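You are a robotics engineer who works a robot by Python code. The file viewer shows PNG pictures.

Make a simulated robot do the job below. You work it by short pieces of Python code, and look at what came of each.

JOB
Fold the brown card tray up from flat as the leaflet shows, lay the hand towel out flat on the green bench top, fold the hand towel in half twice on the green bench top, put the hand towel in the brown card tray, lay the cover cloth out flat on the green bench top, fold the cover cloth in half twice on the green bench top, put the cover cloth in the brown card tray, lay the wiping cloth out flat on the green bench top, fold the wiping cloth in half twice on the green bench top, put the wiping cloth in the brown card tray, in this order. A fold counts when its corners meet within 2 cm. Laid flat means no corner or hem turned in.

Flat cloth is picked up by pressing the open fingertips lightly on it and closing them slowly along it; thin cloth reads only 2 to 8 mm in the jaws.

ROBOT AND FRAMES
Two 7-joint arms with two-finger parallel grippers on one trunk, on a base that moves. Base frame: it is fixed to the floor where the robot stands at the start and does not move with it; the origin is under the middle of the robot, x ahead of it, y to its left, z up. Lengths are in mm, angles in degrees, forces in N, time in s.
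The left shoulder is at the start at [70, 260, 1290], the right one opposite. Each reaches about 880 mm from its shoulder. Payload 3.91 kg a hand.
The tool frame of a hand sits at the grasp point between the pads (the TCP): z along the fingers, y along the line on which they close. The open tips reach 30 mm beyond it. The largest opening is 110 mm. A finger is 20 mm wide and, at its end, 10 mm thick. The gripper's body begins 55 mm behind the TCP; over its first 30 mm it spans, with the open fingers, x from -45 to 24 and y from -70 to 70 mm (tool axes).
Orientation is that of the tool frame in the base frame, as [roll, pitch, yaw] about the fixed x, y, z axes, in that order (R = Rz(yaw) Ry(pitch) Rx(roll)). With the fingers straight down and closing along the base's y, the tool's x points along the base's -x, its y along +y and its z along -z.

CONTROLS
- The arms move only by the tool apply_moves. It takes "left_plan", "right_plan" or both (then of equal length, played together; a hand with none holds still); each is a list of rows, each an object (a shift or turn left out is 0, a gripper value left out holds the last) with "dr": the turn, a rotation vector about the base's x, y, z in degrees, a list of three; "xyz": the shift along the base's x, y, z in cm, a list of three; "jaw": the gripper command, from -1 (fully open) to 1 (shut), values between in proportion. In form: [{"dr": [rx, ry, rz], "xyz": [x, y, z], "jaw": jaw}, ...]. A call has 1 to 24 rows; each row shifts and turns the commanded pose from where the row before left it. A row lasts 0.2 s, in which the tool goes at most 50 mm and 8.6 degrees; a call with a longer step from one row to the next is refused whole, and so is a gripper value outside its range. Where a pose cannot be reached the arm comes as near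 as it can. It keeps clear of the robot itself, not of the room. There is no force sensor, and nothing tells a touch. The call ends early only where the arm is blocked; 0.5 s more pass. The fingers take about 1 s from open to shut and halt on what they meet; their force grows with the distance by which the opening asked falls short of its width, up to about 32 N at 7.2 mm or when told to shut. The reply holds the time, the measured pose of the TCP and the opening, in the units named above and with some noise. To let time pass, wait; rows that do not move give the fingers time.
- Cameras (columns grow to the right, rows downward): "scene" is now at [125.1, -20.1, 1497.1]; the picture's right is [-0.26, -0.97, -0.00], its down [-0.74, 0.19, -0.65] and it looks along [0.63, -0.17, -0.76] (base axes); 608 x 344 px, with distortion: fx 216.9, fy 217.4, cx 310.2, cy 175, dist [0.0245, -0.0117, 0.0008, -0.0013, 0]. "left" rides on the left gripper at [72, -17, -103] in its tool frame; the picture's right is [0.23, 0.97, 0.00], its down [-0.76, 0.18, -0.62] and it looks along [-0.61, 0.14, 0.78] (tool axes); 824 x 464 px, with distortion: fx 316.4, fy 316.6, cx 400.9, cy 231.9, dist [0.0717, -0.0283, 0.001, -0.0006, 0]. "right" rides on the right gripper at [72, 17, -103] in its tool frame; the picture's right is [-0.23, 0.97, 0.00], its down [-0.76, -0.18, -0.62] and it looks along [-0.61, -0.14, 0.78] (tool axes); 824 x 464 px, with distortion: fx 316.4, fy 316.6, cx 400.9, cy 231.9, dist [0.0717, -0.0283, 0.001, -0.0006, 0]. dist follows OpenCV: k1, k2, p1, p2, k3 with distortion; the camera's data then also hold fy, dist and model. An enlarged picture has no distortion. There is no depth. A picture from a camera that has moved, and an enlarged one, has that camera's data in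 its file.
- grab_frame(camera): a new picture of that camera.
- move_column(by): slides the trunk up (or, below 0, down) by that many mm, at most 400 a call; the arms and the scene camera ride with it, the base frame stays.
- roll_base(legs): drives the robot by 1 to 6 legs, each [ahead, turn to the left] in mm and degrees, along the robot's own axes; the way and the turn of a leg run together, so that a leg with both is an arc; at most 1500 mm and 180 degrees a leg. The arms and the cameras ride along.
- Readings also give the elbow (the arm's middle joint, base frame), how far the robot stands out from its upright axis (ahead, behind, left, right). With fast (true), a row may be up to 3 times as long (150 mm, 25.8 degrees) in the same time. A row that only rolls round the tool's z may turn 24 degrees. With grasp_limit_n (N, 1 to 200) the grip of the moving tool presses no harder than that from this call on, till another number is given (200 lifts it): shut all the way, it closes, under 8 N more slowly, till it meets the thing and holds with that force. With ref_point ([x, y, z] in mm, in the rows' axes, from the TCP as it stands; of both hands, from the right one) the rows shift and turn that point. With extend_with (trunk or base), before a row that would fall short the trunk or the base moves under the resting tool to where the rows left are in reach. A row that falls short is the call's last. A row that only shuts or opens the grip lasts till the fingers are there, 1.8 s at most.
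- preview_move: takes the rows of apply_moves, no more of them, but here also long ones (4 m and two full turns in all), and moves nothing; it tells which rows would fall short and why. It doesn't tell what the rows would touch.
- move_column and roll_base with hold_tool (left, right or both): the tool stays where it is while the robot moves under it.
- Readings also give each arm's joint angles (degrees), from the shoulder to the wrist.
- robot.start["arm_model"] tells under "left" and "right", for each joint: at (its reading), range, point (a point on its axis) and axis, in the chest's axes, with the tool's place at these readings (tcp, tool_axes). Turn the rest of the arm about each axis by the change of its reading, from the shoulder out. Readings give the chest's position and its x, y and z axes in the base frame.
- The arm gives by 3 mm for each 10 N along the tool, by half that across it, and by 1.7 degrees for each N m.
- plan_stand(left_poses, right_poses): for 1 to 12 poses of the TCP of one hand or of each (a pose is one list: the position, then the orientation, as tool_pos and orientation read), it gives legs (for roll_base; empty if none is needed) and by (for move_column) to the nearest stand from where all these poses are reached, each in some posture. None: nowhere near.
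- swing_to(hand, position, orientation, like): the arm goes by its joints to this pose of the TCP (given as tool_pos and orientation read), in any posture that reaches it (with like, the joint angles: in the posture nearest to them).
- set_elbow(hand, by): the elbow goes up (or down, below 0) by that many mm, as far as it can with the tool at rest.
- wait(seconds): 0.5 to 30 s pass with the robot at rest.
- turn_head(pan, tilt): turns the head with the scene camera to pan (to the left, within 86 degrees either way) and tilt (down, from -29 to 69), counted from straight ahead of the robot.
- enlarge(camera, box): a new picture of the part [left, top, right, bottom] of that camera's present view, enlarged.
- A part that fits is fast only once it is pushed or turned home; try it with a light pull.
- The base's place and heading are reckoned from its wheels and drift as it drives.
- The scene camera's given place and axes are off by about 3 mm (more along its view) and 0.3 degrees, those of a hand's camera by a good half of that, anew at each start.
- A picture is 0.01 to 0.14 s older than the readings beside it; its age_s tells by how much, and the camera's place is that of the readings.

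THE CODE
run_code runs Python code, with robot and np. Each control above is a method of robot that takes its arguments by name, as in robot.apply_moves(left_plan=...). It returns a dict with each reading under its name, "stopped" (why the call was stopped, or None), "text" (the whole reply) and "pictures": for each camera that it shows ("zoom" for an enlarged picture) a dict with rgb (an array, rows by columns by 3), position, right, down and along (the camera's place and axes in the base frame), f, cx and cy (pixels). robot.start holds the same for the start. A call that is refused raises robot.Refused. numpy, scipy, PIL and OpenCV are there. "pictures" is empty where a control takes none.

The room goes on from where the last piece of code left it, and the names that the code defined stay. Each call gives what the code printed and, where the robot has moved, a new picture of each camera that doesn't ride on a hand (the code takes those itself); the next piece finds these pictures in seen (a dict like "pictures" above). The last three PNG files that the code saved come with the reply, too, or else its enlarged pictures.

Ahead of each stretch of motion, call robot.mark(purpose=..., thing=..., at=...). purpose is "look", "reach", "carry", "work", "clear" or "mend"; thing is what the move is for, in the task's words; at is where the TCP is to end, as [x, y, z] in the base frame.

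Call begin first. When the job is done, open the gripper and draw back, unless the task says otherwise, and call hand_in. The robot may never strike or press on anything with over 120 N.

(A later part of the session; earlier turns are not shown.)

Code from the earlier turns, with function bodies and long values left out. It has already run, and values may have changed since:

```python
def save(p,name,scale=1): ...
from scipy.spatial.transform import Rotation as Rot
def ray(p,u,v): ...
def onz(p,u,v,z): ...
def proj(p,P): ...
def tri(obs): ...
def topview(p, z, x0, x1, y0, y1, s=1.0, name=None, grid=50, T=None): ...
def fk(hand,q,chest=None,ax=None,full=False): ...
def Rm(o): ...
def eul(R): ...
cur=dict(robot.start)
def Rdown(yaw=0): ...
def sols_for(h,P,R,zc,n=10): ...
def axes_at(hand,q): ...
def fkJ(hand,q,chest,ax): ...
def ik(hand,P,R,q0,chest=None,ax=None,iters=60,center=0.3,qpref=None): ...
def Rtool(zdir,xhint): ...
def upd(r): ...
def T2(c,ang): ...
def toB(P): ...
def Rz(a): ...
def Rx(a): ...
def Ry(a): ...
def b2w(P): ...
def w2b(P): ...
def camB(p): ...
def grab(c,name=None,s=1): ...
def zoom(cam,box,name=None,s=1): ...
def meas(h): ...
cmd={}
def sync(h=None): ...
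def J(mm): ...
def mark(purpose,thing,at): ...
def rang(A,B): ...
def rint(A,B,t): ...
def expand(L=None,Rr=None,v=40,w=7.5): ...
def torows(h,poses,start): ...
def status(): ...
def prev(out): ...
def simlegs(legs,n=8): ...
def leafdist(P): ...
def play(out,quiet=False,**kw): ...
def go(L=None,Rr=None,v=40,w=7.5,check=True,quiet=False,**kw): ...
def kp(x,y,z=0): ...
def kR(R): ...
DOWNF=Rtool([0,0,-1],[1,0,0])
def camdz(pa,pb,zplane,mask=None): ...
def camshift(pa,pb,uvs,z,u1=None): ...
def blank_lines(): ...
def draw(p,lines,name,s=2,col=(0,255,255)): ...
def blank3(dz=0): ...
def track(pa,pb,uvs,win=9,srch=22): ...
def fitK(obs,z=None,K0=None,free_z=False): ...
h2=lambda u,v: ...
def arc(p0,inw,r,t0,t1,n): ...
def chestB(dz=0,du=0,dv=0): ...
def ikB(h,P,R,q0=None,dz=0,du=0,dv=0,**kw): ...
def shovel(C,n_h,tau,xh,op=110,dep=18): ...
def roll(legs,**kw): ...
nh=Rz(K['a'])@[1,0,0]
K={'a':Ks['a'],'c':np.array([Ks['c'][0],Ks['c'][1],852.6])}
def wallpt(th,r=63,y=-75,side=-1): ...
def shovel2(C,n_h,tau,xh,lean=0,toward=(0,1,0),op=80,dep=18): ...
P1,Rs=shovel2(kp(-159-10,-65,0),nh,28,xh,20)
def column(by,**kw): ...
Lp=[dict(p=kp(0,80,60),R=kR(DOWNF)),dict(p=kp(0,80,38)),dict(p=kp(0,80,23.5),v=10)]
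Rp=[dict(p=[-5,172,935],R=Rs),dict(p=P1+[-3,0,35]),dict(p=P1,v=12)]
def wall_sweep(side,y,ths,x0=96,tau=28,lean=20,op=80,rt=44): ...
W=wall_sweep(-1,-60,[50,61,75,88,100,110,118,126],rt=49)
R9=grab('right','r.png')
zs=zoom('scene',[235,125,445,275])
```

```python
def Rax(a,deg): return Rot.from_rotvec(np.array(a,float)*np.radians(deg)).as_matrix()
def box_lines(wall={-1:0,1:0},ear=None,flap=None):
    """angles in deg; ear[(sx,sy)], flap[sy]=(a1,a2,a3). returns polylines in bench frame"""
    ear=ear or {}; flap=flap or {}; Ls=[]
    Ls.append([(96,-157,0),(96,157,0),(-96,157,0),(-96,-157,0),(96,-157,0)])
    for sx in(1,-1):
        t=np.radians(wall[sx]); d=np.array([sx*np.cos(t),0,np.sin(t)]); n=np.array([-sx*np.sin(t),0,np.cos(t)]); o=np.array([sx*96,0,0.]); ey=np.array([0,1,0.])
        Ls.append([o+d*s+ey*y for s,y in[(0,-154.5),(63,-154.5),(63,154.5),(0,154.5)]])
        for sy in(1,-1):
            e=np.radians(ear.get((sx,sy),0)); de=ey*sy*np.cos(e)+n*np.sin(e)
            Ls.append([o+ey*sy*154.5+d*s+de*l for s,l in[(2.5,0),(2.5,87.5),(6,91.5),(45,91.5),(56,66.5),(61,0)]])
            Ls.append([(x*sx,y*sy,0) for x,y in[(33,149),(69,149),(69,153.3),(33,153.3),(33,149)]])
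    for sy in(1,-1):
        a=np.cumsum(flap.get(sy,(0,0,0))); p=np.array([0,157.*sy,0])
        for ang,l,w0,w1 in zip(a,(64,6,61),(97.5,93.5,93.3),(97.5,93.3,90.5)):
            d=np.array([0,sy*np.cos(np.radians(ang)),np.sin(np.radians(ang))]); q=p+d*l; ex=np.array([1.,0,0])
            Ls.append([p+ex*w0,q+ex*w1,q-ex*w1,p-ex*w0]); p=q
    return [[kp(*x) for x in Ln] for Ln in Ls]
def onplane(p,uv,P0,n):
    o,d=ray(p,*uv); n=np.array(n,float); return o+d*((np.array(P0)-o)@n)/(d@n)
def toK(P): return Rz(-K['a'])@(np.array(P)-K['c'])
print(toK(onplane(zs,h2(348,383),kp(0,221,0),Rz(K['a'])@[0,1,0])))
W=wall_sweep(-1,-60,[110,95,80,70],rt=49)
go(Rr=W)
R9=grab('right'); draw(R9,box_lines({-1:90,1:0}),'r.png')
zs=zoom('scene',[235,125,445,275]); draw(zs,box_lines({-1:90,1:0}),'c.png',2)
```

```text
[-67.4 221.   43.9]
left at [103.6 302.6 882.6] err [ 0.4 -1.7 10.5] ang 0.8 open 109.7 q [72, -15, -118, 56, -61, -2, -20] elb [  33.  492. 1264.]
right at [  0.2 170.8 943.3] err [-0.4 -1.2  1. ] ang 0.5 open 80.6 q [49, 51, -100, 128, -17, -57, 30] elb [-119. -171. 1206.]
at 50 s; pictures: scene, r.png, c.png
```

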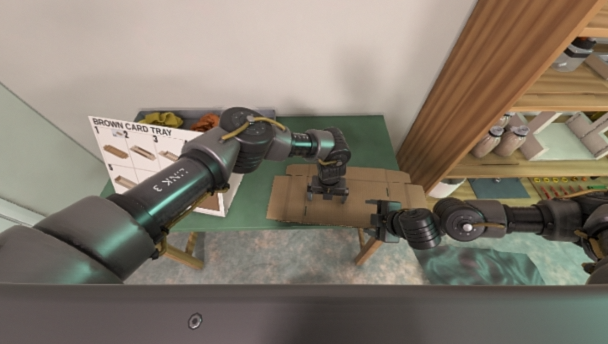

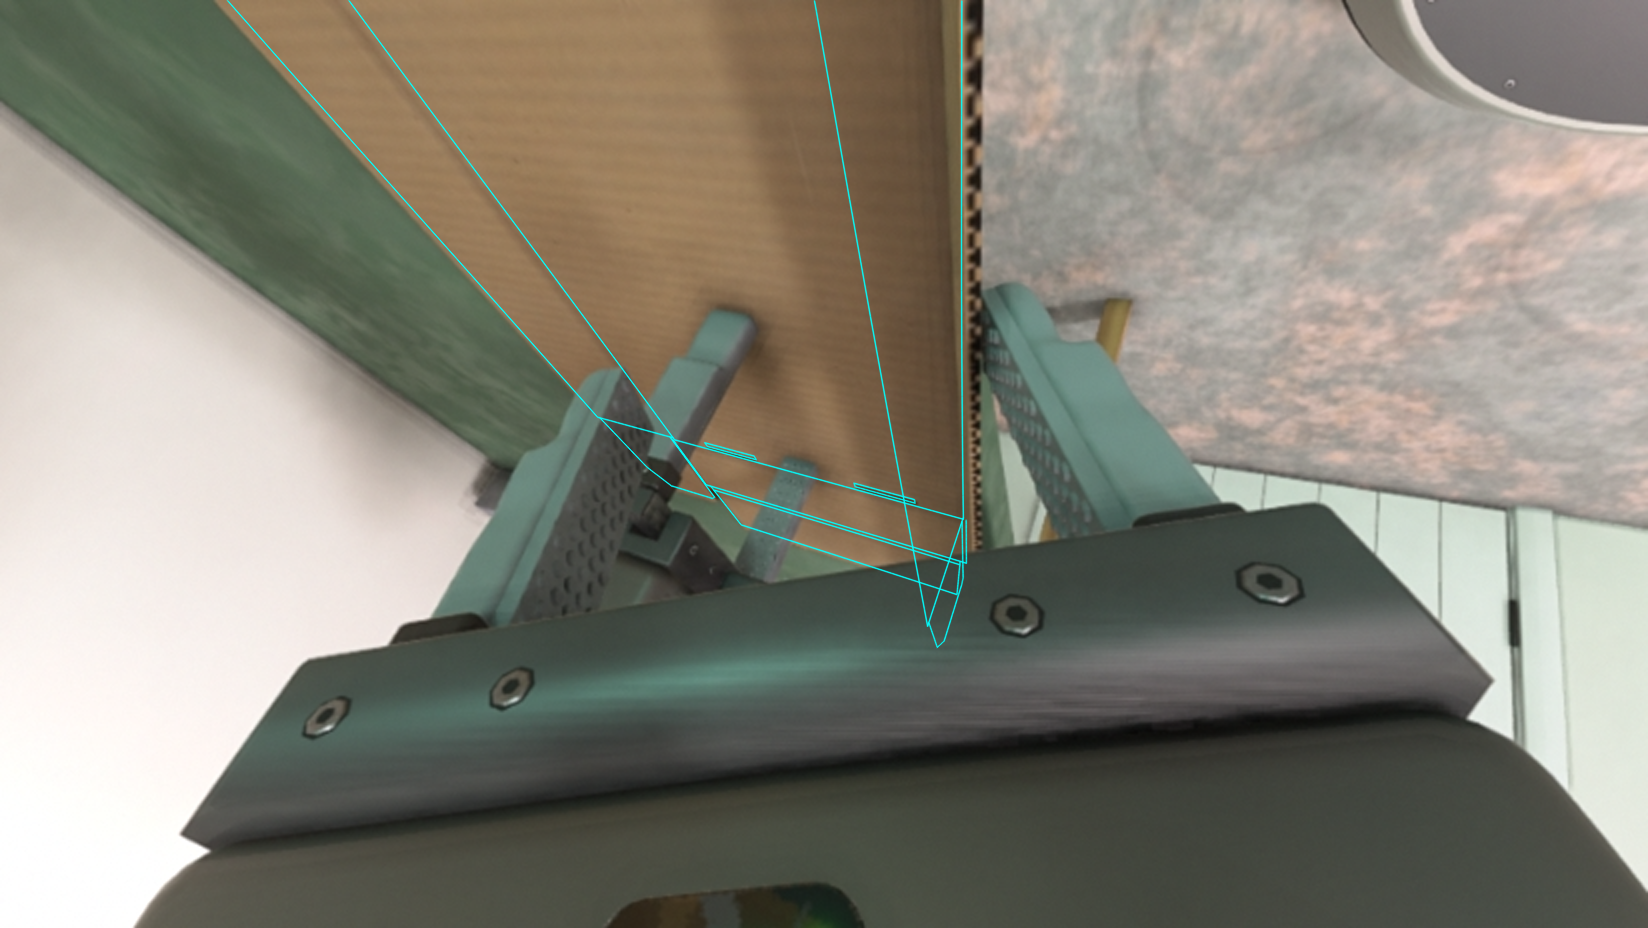

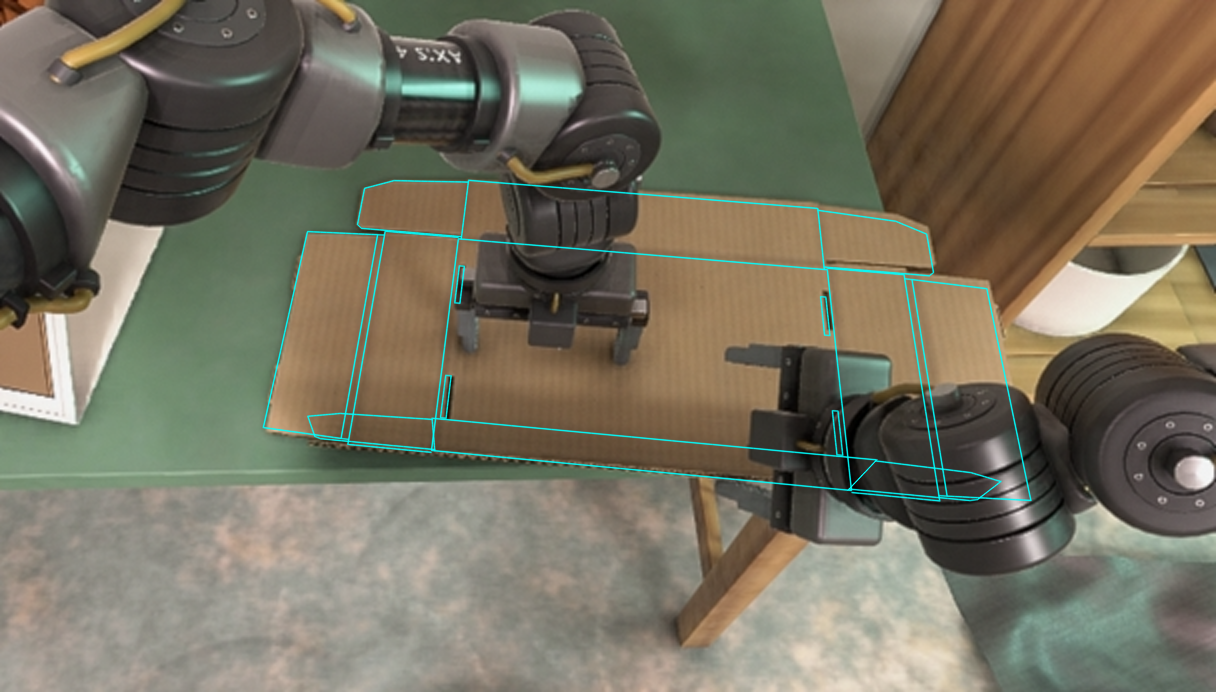

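```python
W=wall_sweep(-1,-60,[55,42],rt=49)
go(Rr=W)
R9=grab('right'); draw(R9,box_lines({-1:50,1:0}),'r.png')
zs=zoom('scene',[235,125,445,275]); draw(zs,box_lines({-1:50,1:0}),'c.png',2)
```

```text
left at [103.6 302.6 882.6] err [ 0.4 -1.7 10.5] ang 0.8 open 109.7 q [72, -15, -118, 56, -61, -2, -20] elb [  33.  492. 1264.]
right at [-20.2 171.2 923.7] err [ 1.5 -1.8 -0.8] ang 0.5 open 80.0 q [42, 52, -100, 128, -5, -58, 17] elb [-144. -174. 1190.]
at 52 s; pictures: scene, r.png, c.png
```

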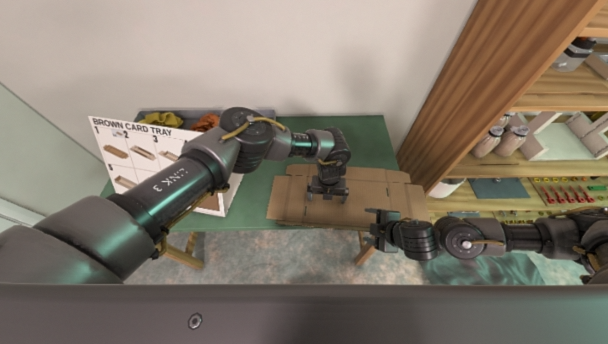

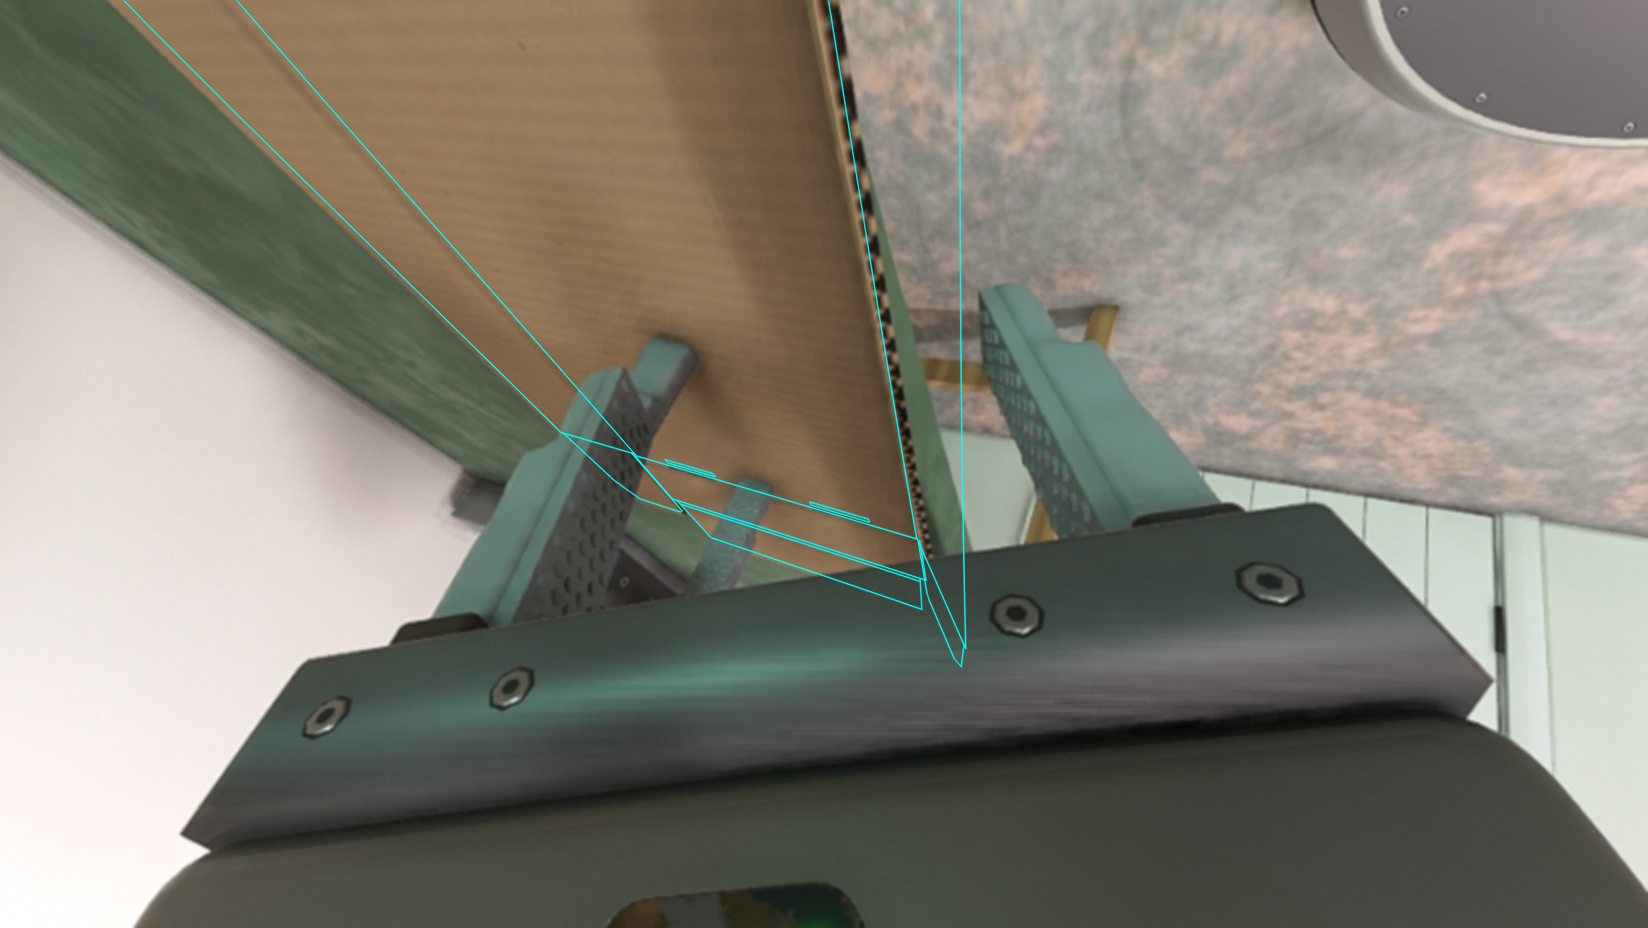

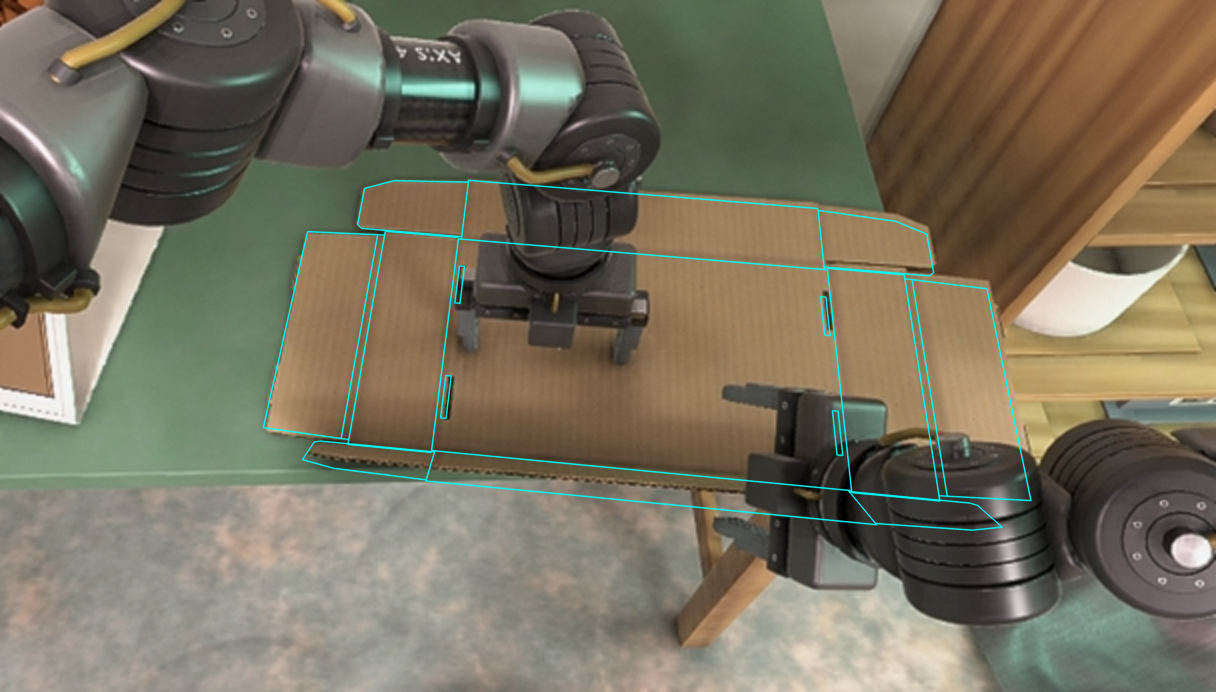

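```python
K['a']+=0.9; K['c']=K['c']+np.array([0.5,-1,0])
W=wall_sweep(-1,-60,[61,80,100,118,132,143,152],rt=49)
mark('work','brown card tray',W[-1]['p'])
go(Rr=W)
zs=zoom('scene',[235,125,445,275]); draw(zs,box_lines({-1:152,1:0}),'a.png',2)
W=wall_sweep(-1,-60,[135,115,95,72],rt=49)
go(Rr=W)
R9=grab('right'); draw(R9,box_lines({-1:85,1:0}),'r.png')
zs=zoom('scene',[235,125,445,275]); draw(zs,box_lines({-1:85,1:0}),'c.png',2)
```

```text
left at [103.4 302.5 882.6] err [ 0.2 -1.8 10.5] ang 1.0 open 109.7 q [72, -16, -119, 56, -61, -2, -20] elb [  30.  496. 1260.]
right at [ 55.8 162.6 925.8] err [-5.8 -0.9  6.5] ang 1.6 open 80.7 q [54, 49, -98, 117, -24, -45, 34] elb [ -98. -162. 1221.]
left at [103.6 302.6 882.6] err [ 0.4 -1.7 10.5] ang 0.7 open 109.7 q [72, -15, -118, 56, -61, -2, -20] elb [  31.  496. 1260.]
right at [  4.9 169.4 942.6] err [ 1.4  0.1 -0.3] ang 0.6 open 80.2 q [50, 51, -100, 128, -17, -55, 29] elb [-119. -174. 1210.]
at 56 s; pictures: scene, a.png, r.png, c.png
```

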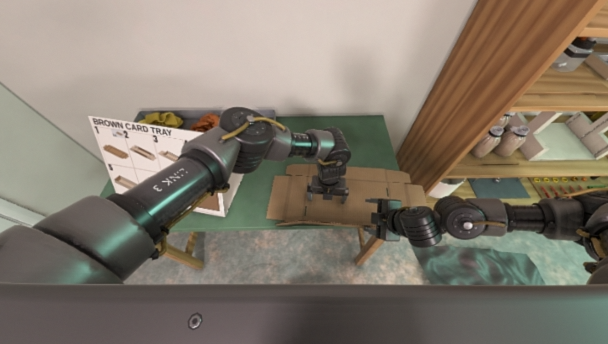

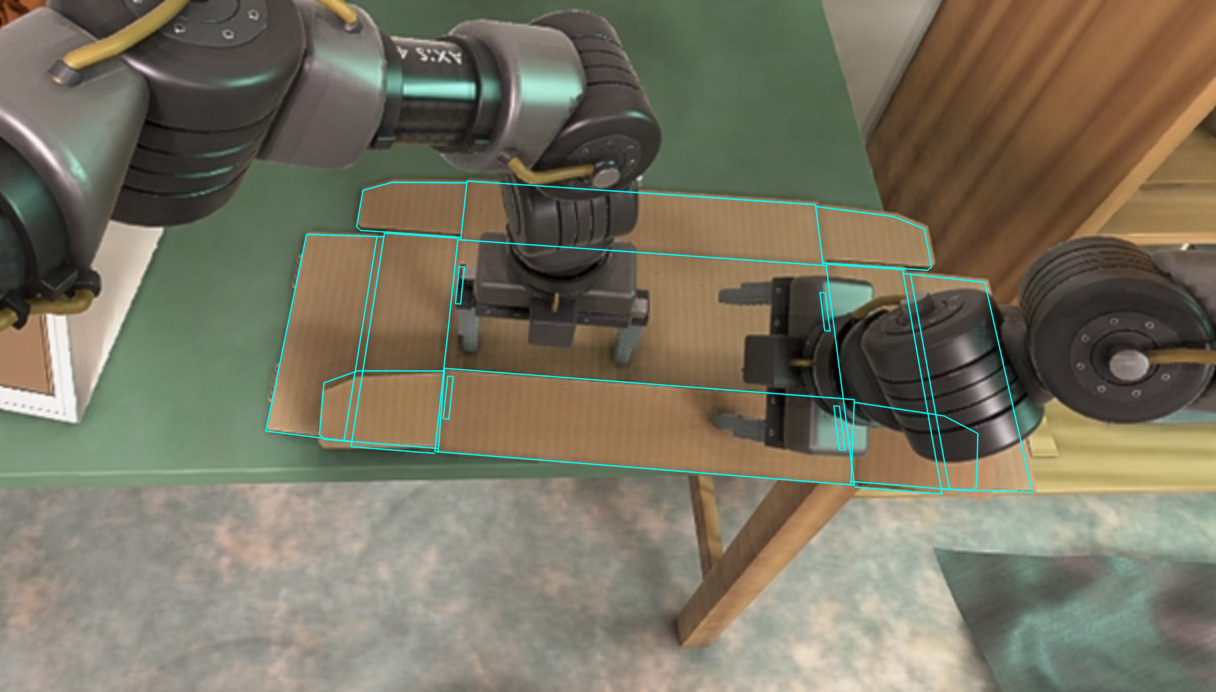

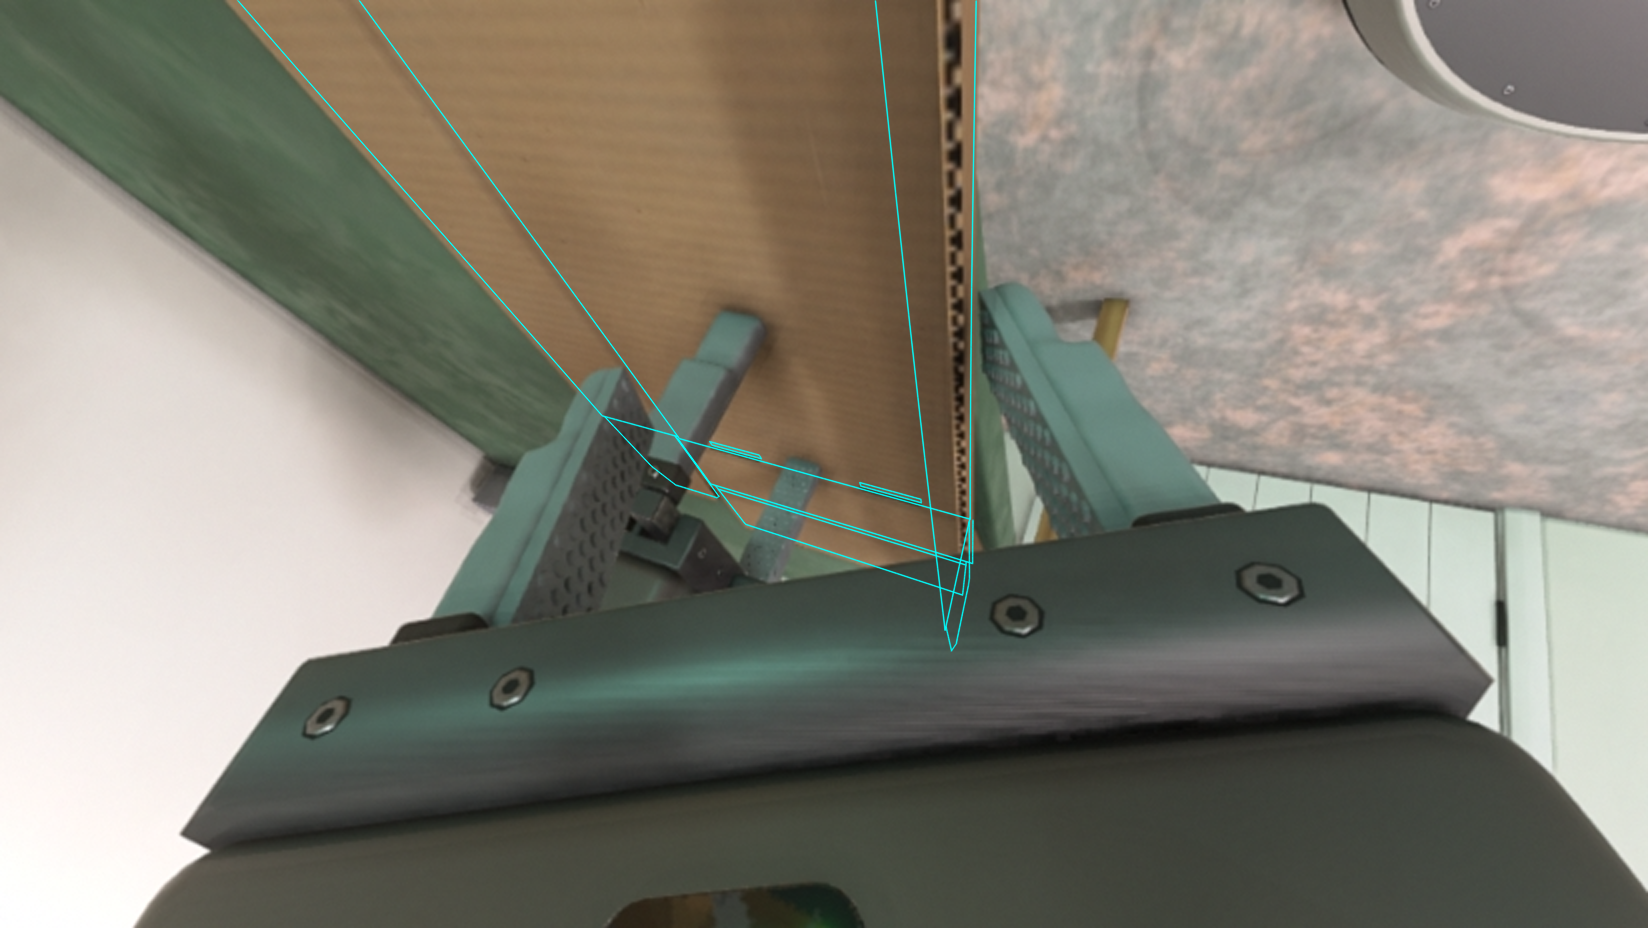

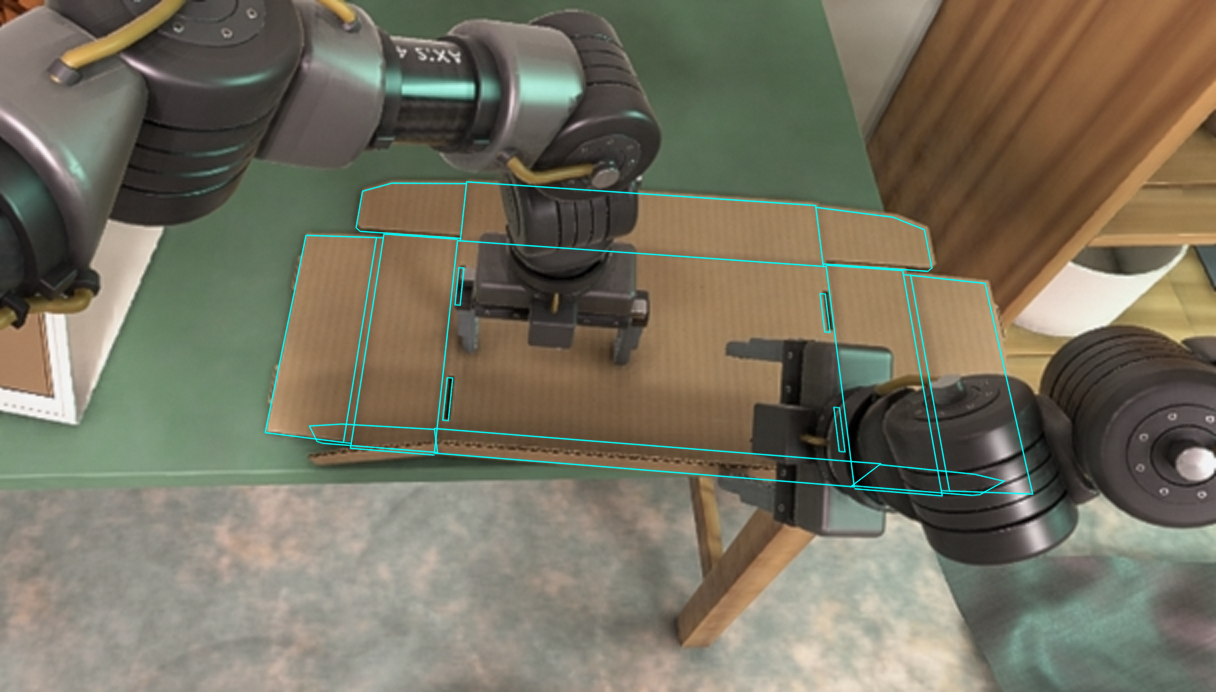

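```python
def pinch_pose(side,y,th,r=53,xh=(0,-1,0)):
    t=np.radians(th); d=np.array([side*np.cos(t),0,np.sin(t)]); n_out=np.array([side*np.sin(t),0,-np.cos(t)])
    P=np.array([side*96,y,-1.2])+d*r
    return kp(*P), kR(Rtool(-d,xh))
Pp,Rp_=pinch_pose(-1,-55,74)
Kold=dict(K)
def carryK(c,a,lift,tau,y=-55,th0=74):
    """pose of pinching hand when blank frame is (c,a); wall held at ground angle 90-tau"""
    t=np.radians(90-tau); d=np.array([-np.cos(t),0,np.sin(t)])
    P=np.array([-96,y,-1.2+lift])+d*53
    return np.array([c[0],c[1],852.6])+Rz(a)@P, Rz(a)@Rtool(-d,(0,-1,0))
a0=K['a']; c0=K['c'][:2]; c1=np.array([118,222.])
Wt=[]
for s in np.linspace(0,1,10)[1:]:
    P,R=carryK(c0+(c1-c0)*s+np.array([25,0])*np.sin(np.pi*s),a0+(180-a0)*s,70,16-8*s); Wt.append(dict(p=P,R=R))
q=np.array(cur['right_joint angles'])
for w_ in [dict(p=Pp,R=Rp_),dict(p=Pp+[0,0,70],R=Rp_)]+Wt+[dict(zip('pR',carryK(c1,180,0,10)))]:
    q,e,pts=ikB('right',w_['p'],w_['R'],q0=q); print(w_['p'],q.round(),round(e,1),pts[3])
```

```text
[-17.1 179.7 902.3] [  69.   22. -118.  120.  -71.  -50.  103.] 0.0 [  16.6  -16.7 1240.9]
[-17.1 179.7 972.3] [  84.   15. -127.  132.  -72.  -43.  121.] 0.0 [  54.2   24.1 1330.6]
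[ 17.2 141.8 972.6] [  77.   37. -111.  127.  -67.  -40.   69.] 0.0 [  -5.8 -101.7 1301.3]
[ 62.1 114.9 972.8] [ 72.  45. -99. 117. -62. -28.  28.] 0.0 [ -44.2 -146.1 1291.8]
[112.1 102.4 973. ] [ 73.  44. -97. 104. -61. -16.  -3.] 0.0 [ -38.2 -141.4 1297.2]
[160.8 105.6 973.2] [ 76.  38. -99.  88. -62.  -4. -30.] 0.0 [  -8.7 -108.  1307. ]
[202.3 124.  973.3] [  80.   28. -103.   72.  -64.    6.  -54.] 0.0 [  25.6  -52.5 1316.1]
[231.5 155.  973.5] [  81.   17. -109.   55.  -66.   15.  -78.] 0.0 [  51.5   19.  1320.9]
[244.9 194.4 973.6] [  82.    5. -117.   41.  -67.   25.  -99.] 0.0 [  61.6   94.8 1321.3]
[241.3 236.9 973.8] [  83.   -4. -126.   37.  -65.   31. -113.] 0.0 [  59.7  148.3 1323.4]
[221.4 277.  973.9] [  84.   -7. -126.   43.  -65.   28. -126.] 0.0 [  57.6  170.6 1330.3]
[223.2 277.  903.6] [  74.  -16. -147.   24.  -49.   48. -119.] 33.1 [  29.2  218.8 1264. ]
at 56 s; pictures: none, as the robot has not moved
```

```python
def wall_sweep(hand,y,ths,side=-1,x0=96,tau=28,lean=20,op=80,rt=49):
    sg=1 if hand=='right' else -1
    nh=Rz(K['a'])@[-side,0,0]; xh=Rz(K['a'])@[0,-sg,0]; out=[]
    for th in ths:
        t=np.radians(th)
        if th<=90-tau: dep=np.interp(th,[0,35,62],[22,15,17]); r=62
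        else: dep=0; r=rt
        C=kp(side*(x0+r*np.cos(t)),y+(7*sg if dep==0 else 0),r*np.sin(t))
        P,R=shovel2(C,nh,tau,xh,lean,toward=-xh,op=op,dep=dep); out.append(dict(p=P,R=R))
    return out
K={'a':0.,'c':np.array([112,215,852.6])}
for dz in(-60,):
    q=np.array(cur['left_joint angles'])
    for w_ in [dict(p=np.array([-20,560,1010+dz]),R=Rtool([.2,-.1,-1],[0,1,0]))]+wall_sweep('left',60,[0,30,61,100,140],lean=12):
        q,e,pts=ikB('left',w_['p'],w_['R'],q0=q,dz=dz); print(w_['p'],q.round(),round(e,1),pts[3])
    P,R=carryK(K['c'],180,0,10,y=-45); q,e,pts=ikB('right',P,R,q0=[84,-7,-126,43,-65,28,-126],dz=dz); print(P,q.round(),e)
    q,e,pts=ikB('right',kp(0,-80,22),DOWNF,dz=dz); print(q.round(),e)
K=dict(Kold)
```

```text
[-20 560 950] [  86.   29. -119.  138.  -68.  -37.  104.] 0.0 [  40.2  782.2 1289.1]
[-14.4 276.7 878.3] [  68.  -14. -114.  100.  -78.  -55.  115.] 0.0 [  22.9  502.6 1176.7]
[ -8.8 277.9 914.5] [  77.  -17. -117.  106.  -78.  -47.  125.] 0.0 [  35.2  481.6 1234.7]
[ 15.3 277.7 936.9] [  82.  -15. -115.  106.  -75.  -44.  121.] 0.0 [  45.6  493.2 1259.9]
[ 46.1 274.2 945.5] [  81.  -12. -111.  102.  -73.  -42.  112.] 0.0 [  52.7  513.7 1260.3]
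[ 75.1 274.2 928.8] [  75.   -7. -106.   96.  -71.  -46.   98.] 0.0 [  51.6  541.5 1222.7]
[217.2 260.  903.6] [  83.   -6. -128.   42.  -65.   30. -127.] 2.943977640728852e-10
[  77.   29. -108.   93.  -66.  -13.  -28.] 3.43769910310533e-13
at 56 s; pictures: none, as the robot has not moved
```

```python
Pp,Rp_=pinch_pose(-1,-45,74)
mark('reach','brown card tray',Pp)
go(Rr=[dict(p=Pp+kR(np.eye(3))@[6,0,10],R=Rp_,j=J(36),ramp=True,v=15),dict(p=Pp,j=J(20),ramp=True,n=2),dict(j=1,n=1)],quiet=True)
status()
mark('clear','brown card tray',[-20,560,1015])
go(L=[dict(d=[0,0,45],v=25),dict(p=[80,400,990],R=Rz(40)@DOWNF),dict(p=[-10,560,1015],R=Rtool([.15,-.1,-1],[0,1,0]),j=J(80))])
zs=zoom('scene',[235,125,445,275]); draw(zs,box_lines({-1:74,1:0}),'c.png',2)
```

```text
left at [103.6 302.6 882.6] err [ 0.4 -1.7 10.5] ang 0.7 open 109.7 q [72, -16, -119, 56, -61, -2, -20] elb [  32.  492. 1264.]
right at [-14.8 189.8 902.2] err [ 1.3  0.2 -0.1] ang 0.4 open 2.0 q [68, 21, -117, 119, -73, -51, 104] elb [  17.  -10. 1236.]
left at [ -10.5  559.6 1016.8] err [-0.5 -0.4  1.8] ang 0.4 open 80.0 q [85, 32, -114, 136, -70, -31, 100] elb [  34.  800. 1346.]
right at [-14.4 190.1 901.3] err [ 1.8  0.5 -1. ] ang 0.7 open 2.0 q [68, 21, -117, 119, -73, -51, 105] elb [  18.   -7. 1231.]
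at 62 s; pictures: scene, c.png
```

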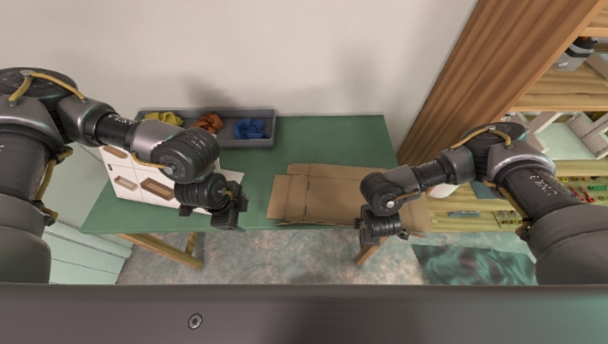

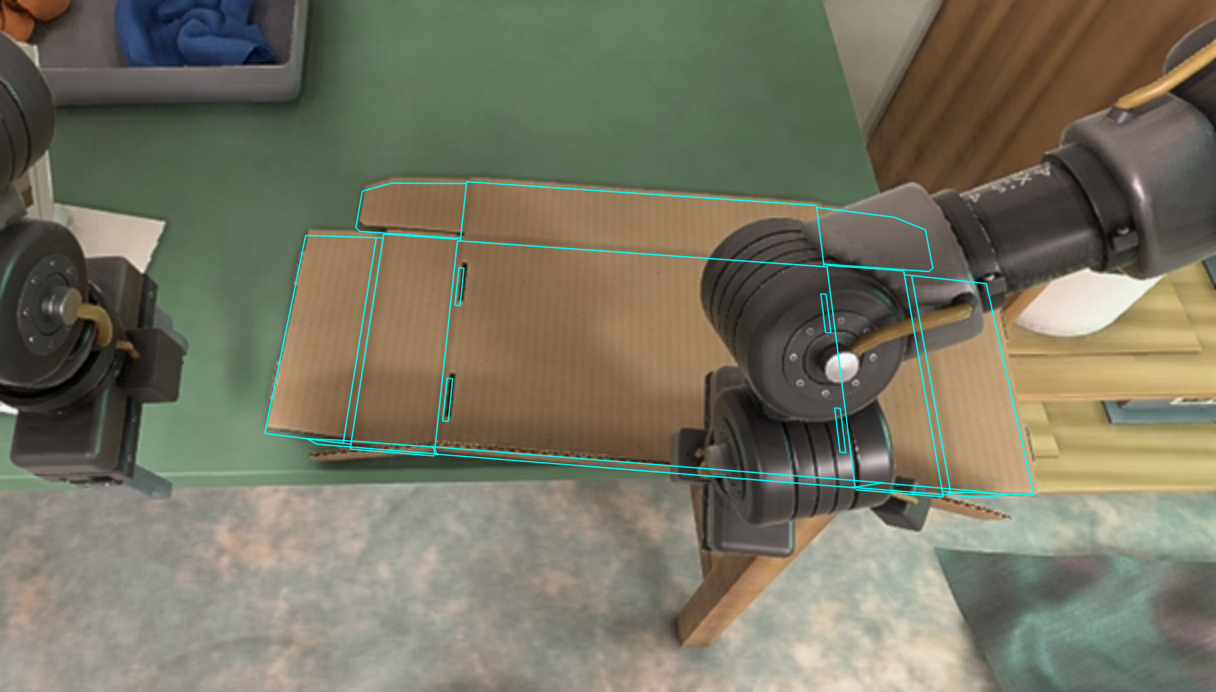

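```python
c0=K['c'][:2]+np.array([1.5,0]); a0=K['a']; c1=np.array([114,215.])
Wt=[dict(zip('pR',carryK(c0,a0,30,17,y=-45)),v=15),dict(zip('pR',carryK(c0+[4,0],a0+6,60,18,y=-45)),v=20)]
for s in np.linspace(0,1,13)[1:]:
    P,R=carryK(c0+(c1-c0)*s+np.array([25,0])*np.sin(np.pi*s),a0+6+(174-a0)*s,62,18-6*s,y=-45); Wt.append(dict(p=P,R=R))
mark('carry','brown card tray',carryK(c1,180,0,12,y=-45)[0])
go(Rr=Wt[:5])
zs=zoom('scene',[215,95,465,275],'c.png',2)
```

```text
left at [ -10.   559.6 1016.6] err [-0.  -0.4  1.6] ang 0.4 open 80.0 q [85, 32, -114, 136, -70, -31, 100] elb [  34.  800. 1346.]
right at [ 75.6 107.9 965.9] err [ 0.8 -2.9  1.7] ang 0.3 open 2.0 q [80, 46, -114, 114, -47, -23, 14] elb [ -36. -151. 1327.]
at 65 s; pictures: scene, c.png
```

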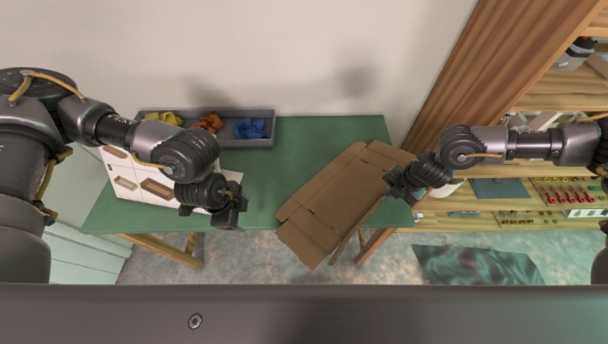

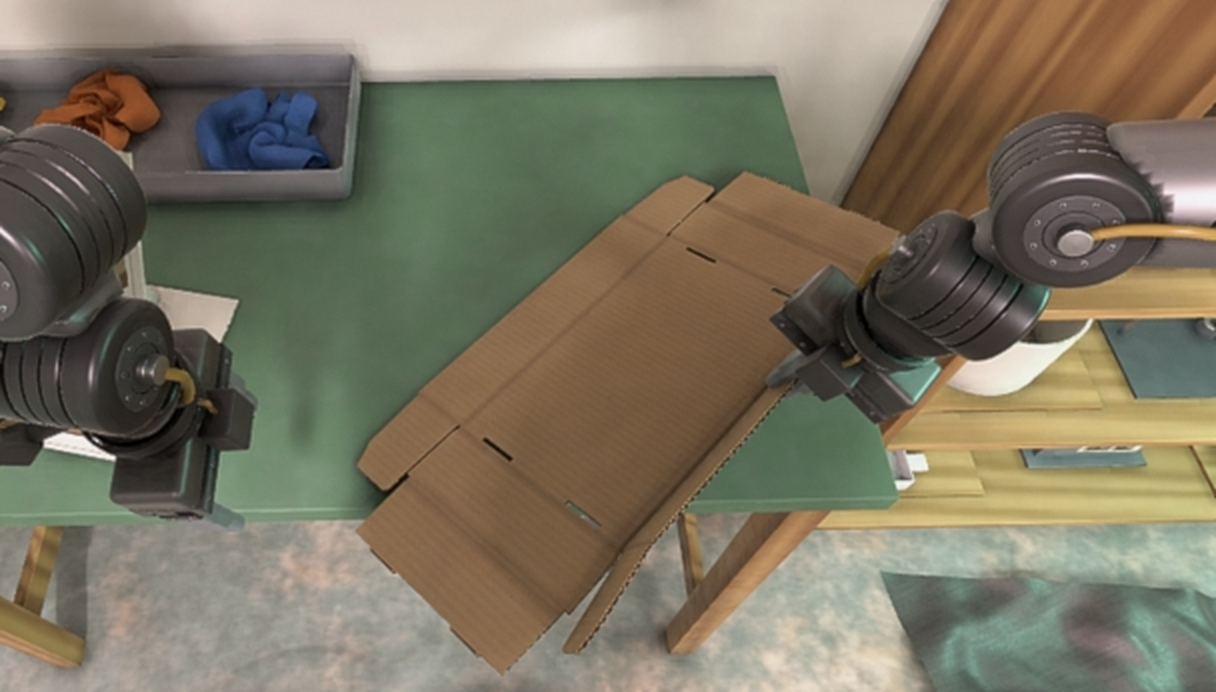

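```python
go(Rr=Wt[5:])
zs=zoom('scene',[215,115,465,295],'c.png',2)
```

```text
left at [ -10.7  560.1 1015.5] err [-0.7  0.1  0.5] ang 0.4 open 80.0 q [86, 32, -114, 137, -70, -30, 101] elb [  38.  797. 1345.]
right at [221.6 259.8 966.1] err [ 0.6 -0.2  0.9] ang 0.5 open 2.0 q [86, -9, -139, 42, -58, 41, -122] elb [  59.  175. 1330.]
at 70 s; pictures: scene, c.png
```

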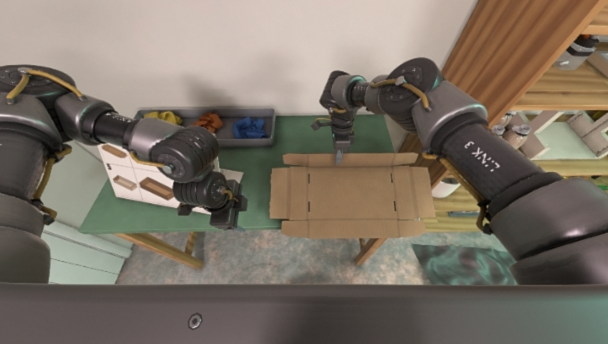

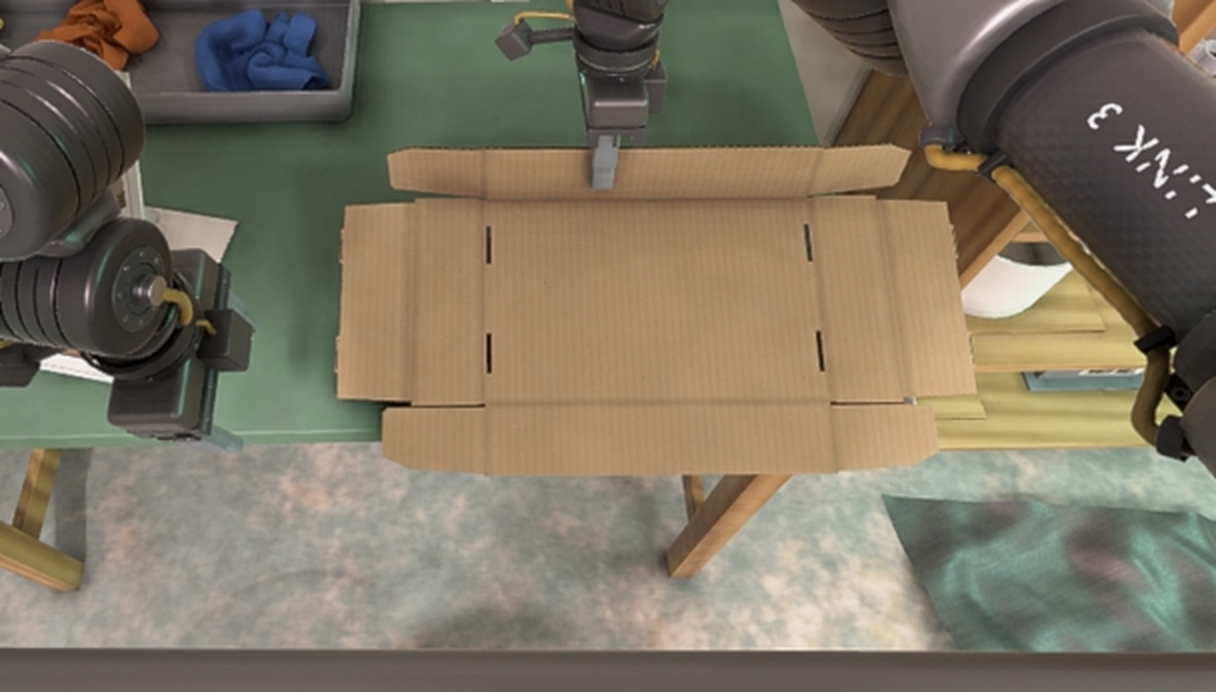

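```python
mark('carry','brown card tray',cmd['right'][0]+[0,0,-62])
column(-62); sync()
K={'a':0.,'c':np.array([114,215,852.6])}
mark('reach','brown card tray',kp(0,-72,20))
go(Rr=[dict(j=J(30),n=2),dict(d=[8,0,48]),dict(p=kp(20,-55,100),R=Rz(10)@DOWNF,j=-1,w=8.4)])
zs=zoom('scene',[235,125,445,275]); draw(zs,box_lines({-1:0,1:73}),'c.png',2)
```

```text
None [-828.0, 112.0]
left at [-10.6 559.9 954. ] err [ 0.3 -0.1 -0.3] ang 0.1 open 80.0 q [86, 32, -113, 137, -70, -30, 101] elb [  34.  798. 1279.]
right at [133.7 159.5 952.3] err [-0.3 -0.5 -0.3] ang 0.3 open 110.1 q [89, 26, -109, 98, -70, -4, -30] elb [  40.  -42. 1300.]
at 75 s; pictures: scene, c.png
```

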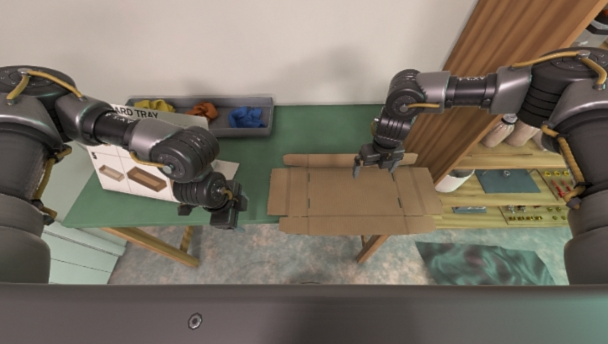

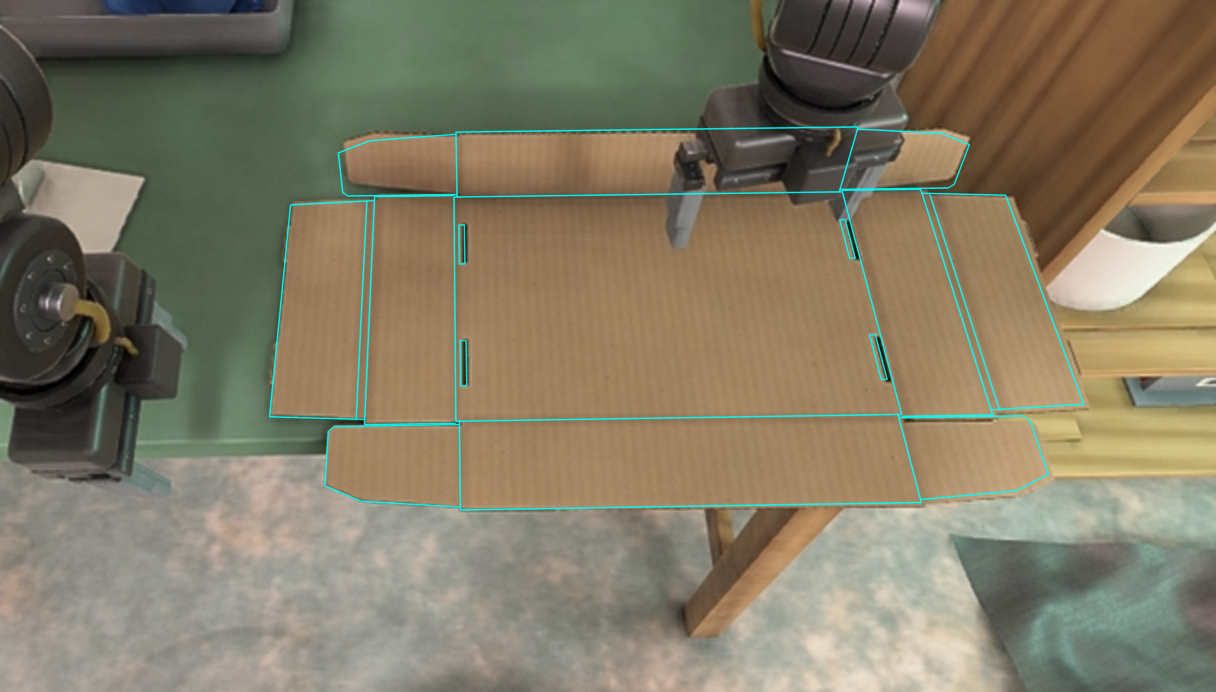

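```python
K={'a':-0.3,'c':np.array([113.5,214.5,852.6])}
W=wall_sweep('left',62,[0,7,14,22,30,40,50,61,75,88,100,112,124,134,142,149],lean=14)
P0=W[0]['p']+[-11,0,0]
mark('reach','brown card tray',P0)
go(L=[dict(p=P0+[-4,25,45],R=W[0]['R']),dict(p=P0,v=15)],Rr=[dict(p=kp(0,-72,45),R=kR(DOWNF)),dict(p=kp(0,-72,20),v=9)])
L9=grab('left'); draw(L9,box_lines({-1:0,1:74}),'l.png')
```

```text
left at [-23.5 278.2 877.4] err [ 0.  -0.9 -0.8] ang 0.5 open 80.0 q [75, -18, -123, 104, -70, -52, 122] elb [  30.  477. 1214.]
right at [114.2 142.  882.3] err [ 1.1 -0.5  9.7] ang 0.2 open 110.2 q [81, 28, -112, 95, -64, -10, -24] elb [  30.  -50. 1252.]
at 78 s; pictures: scene, l.png
```

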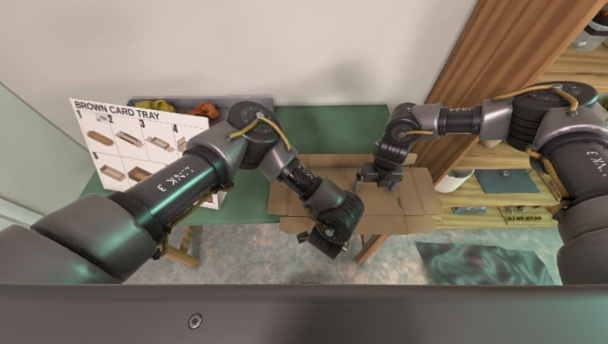

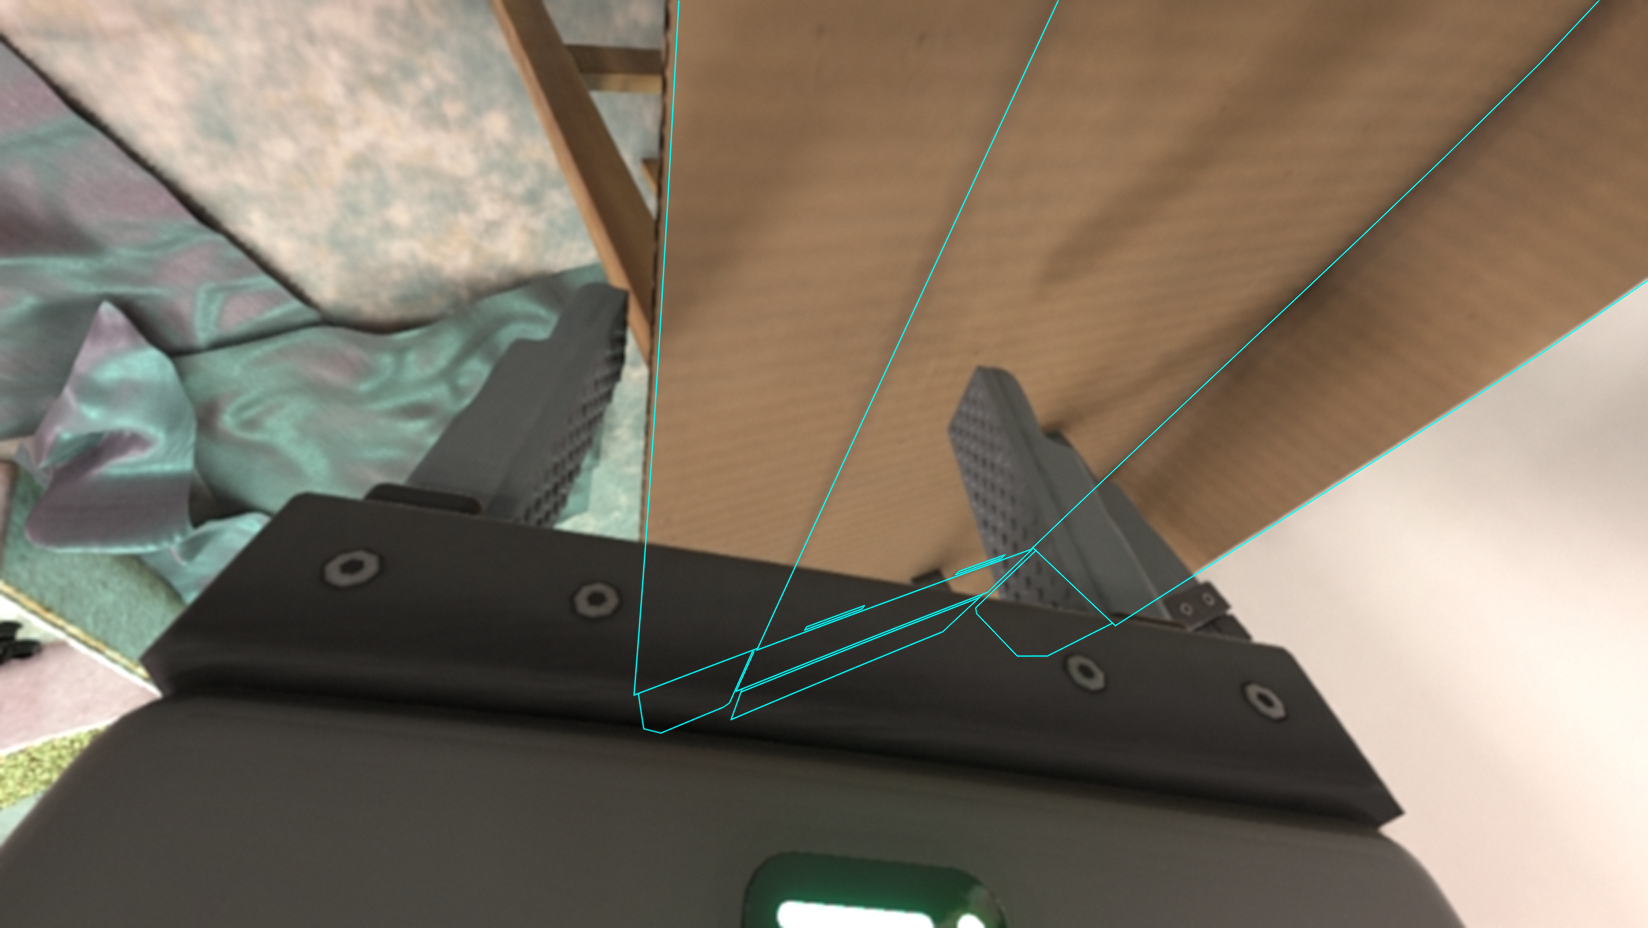

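```python
mark('work','brown card tray',W[-1]['p'])
go(L=W)
zs=zoom('scene',[235,125,445,275]); draw(zs,box_lines({-1:143,1:74}),'a.png',2)
go(L=wall_sweep('left',62,[135,115,95,75,62],lean=14))
L9=grab('left'); draw(L9,box_lines({-1:74,1:74}),'l.png')
zs=zoom('scene',[235,125,445,275]); draw(zs,box_lines({-1:74,1:74}),'c.png',2)
```

```text
left at [ 78.  276.6 928.5] err [-3.5 -0.3  6.2] ang 1.0 open 80.5 q [81, -7, -111, 98, -63, -41, 98] elb [  63.  544. 1247.]
right at [114.4 142.8 882.4] err [1.2 0.3 9.8] ang 0.8 open 110.1 q [81, 28, -112, 95, -64, -10, -24] elb [  31.  -51. 1251.]
left at [ 18.9 279.1 937.3] err [ 0.7 -1.   0. ] ang 0.4 open 80.1 q [83, -14, -116, 108, -72, -45, 120] elb [  52.  503. 1263.]
right at [114.5 142.7 882.4] err [1.4 0.2 9.8] ang 0.6 open 110.1 q [81, 28, -112, 95, -64, -10, -24] elb [  29.  -50. 1250.]
at 85 s; pictures: scene, a.png, l.png, c.png
```

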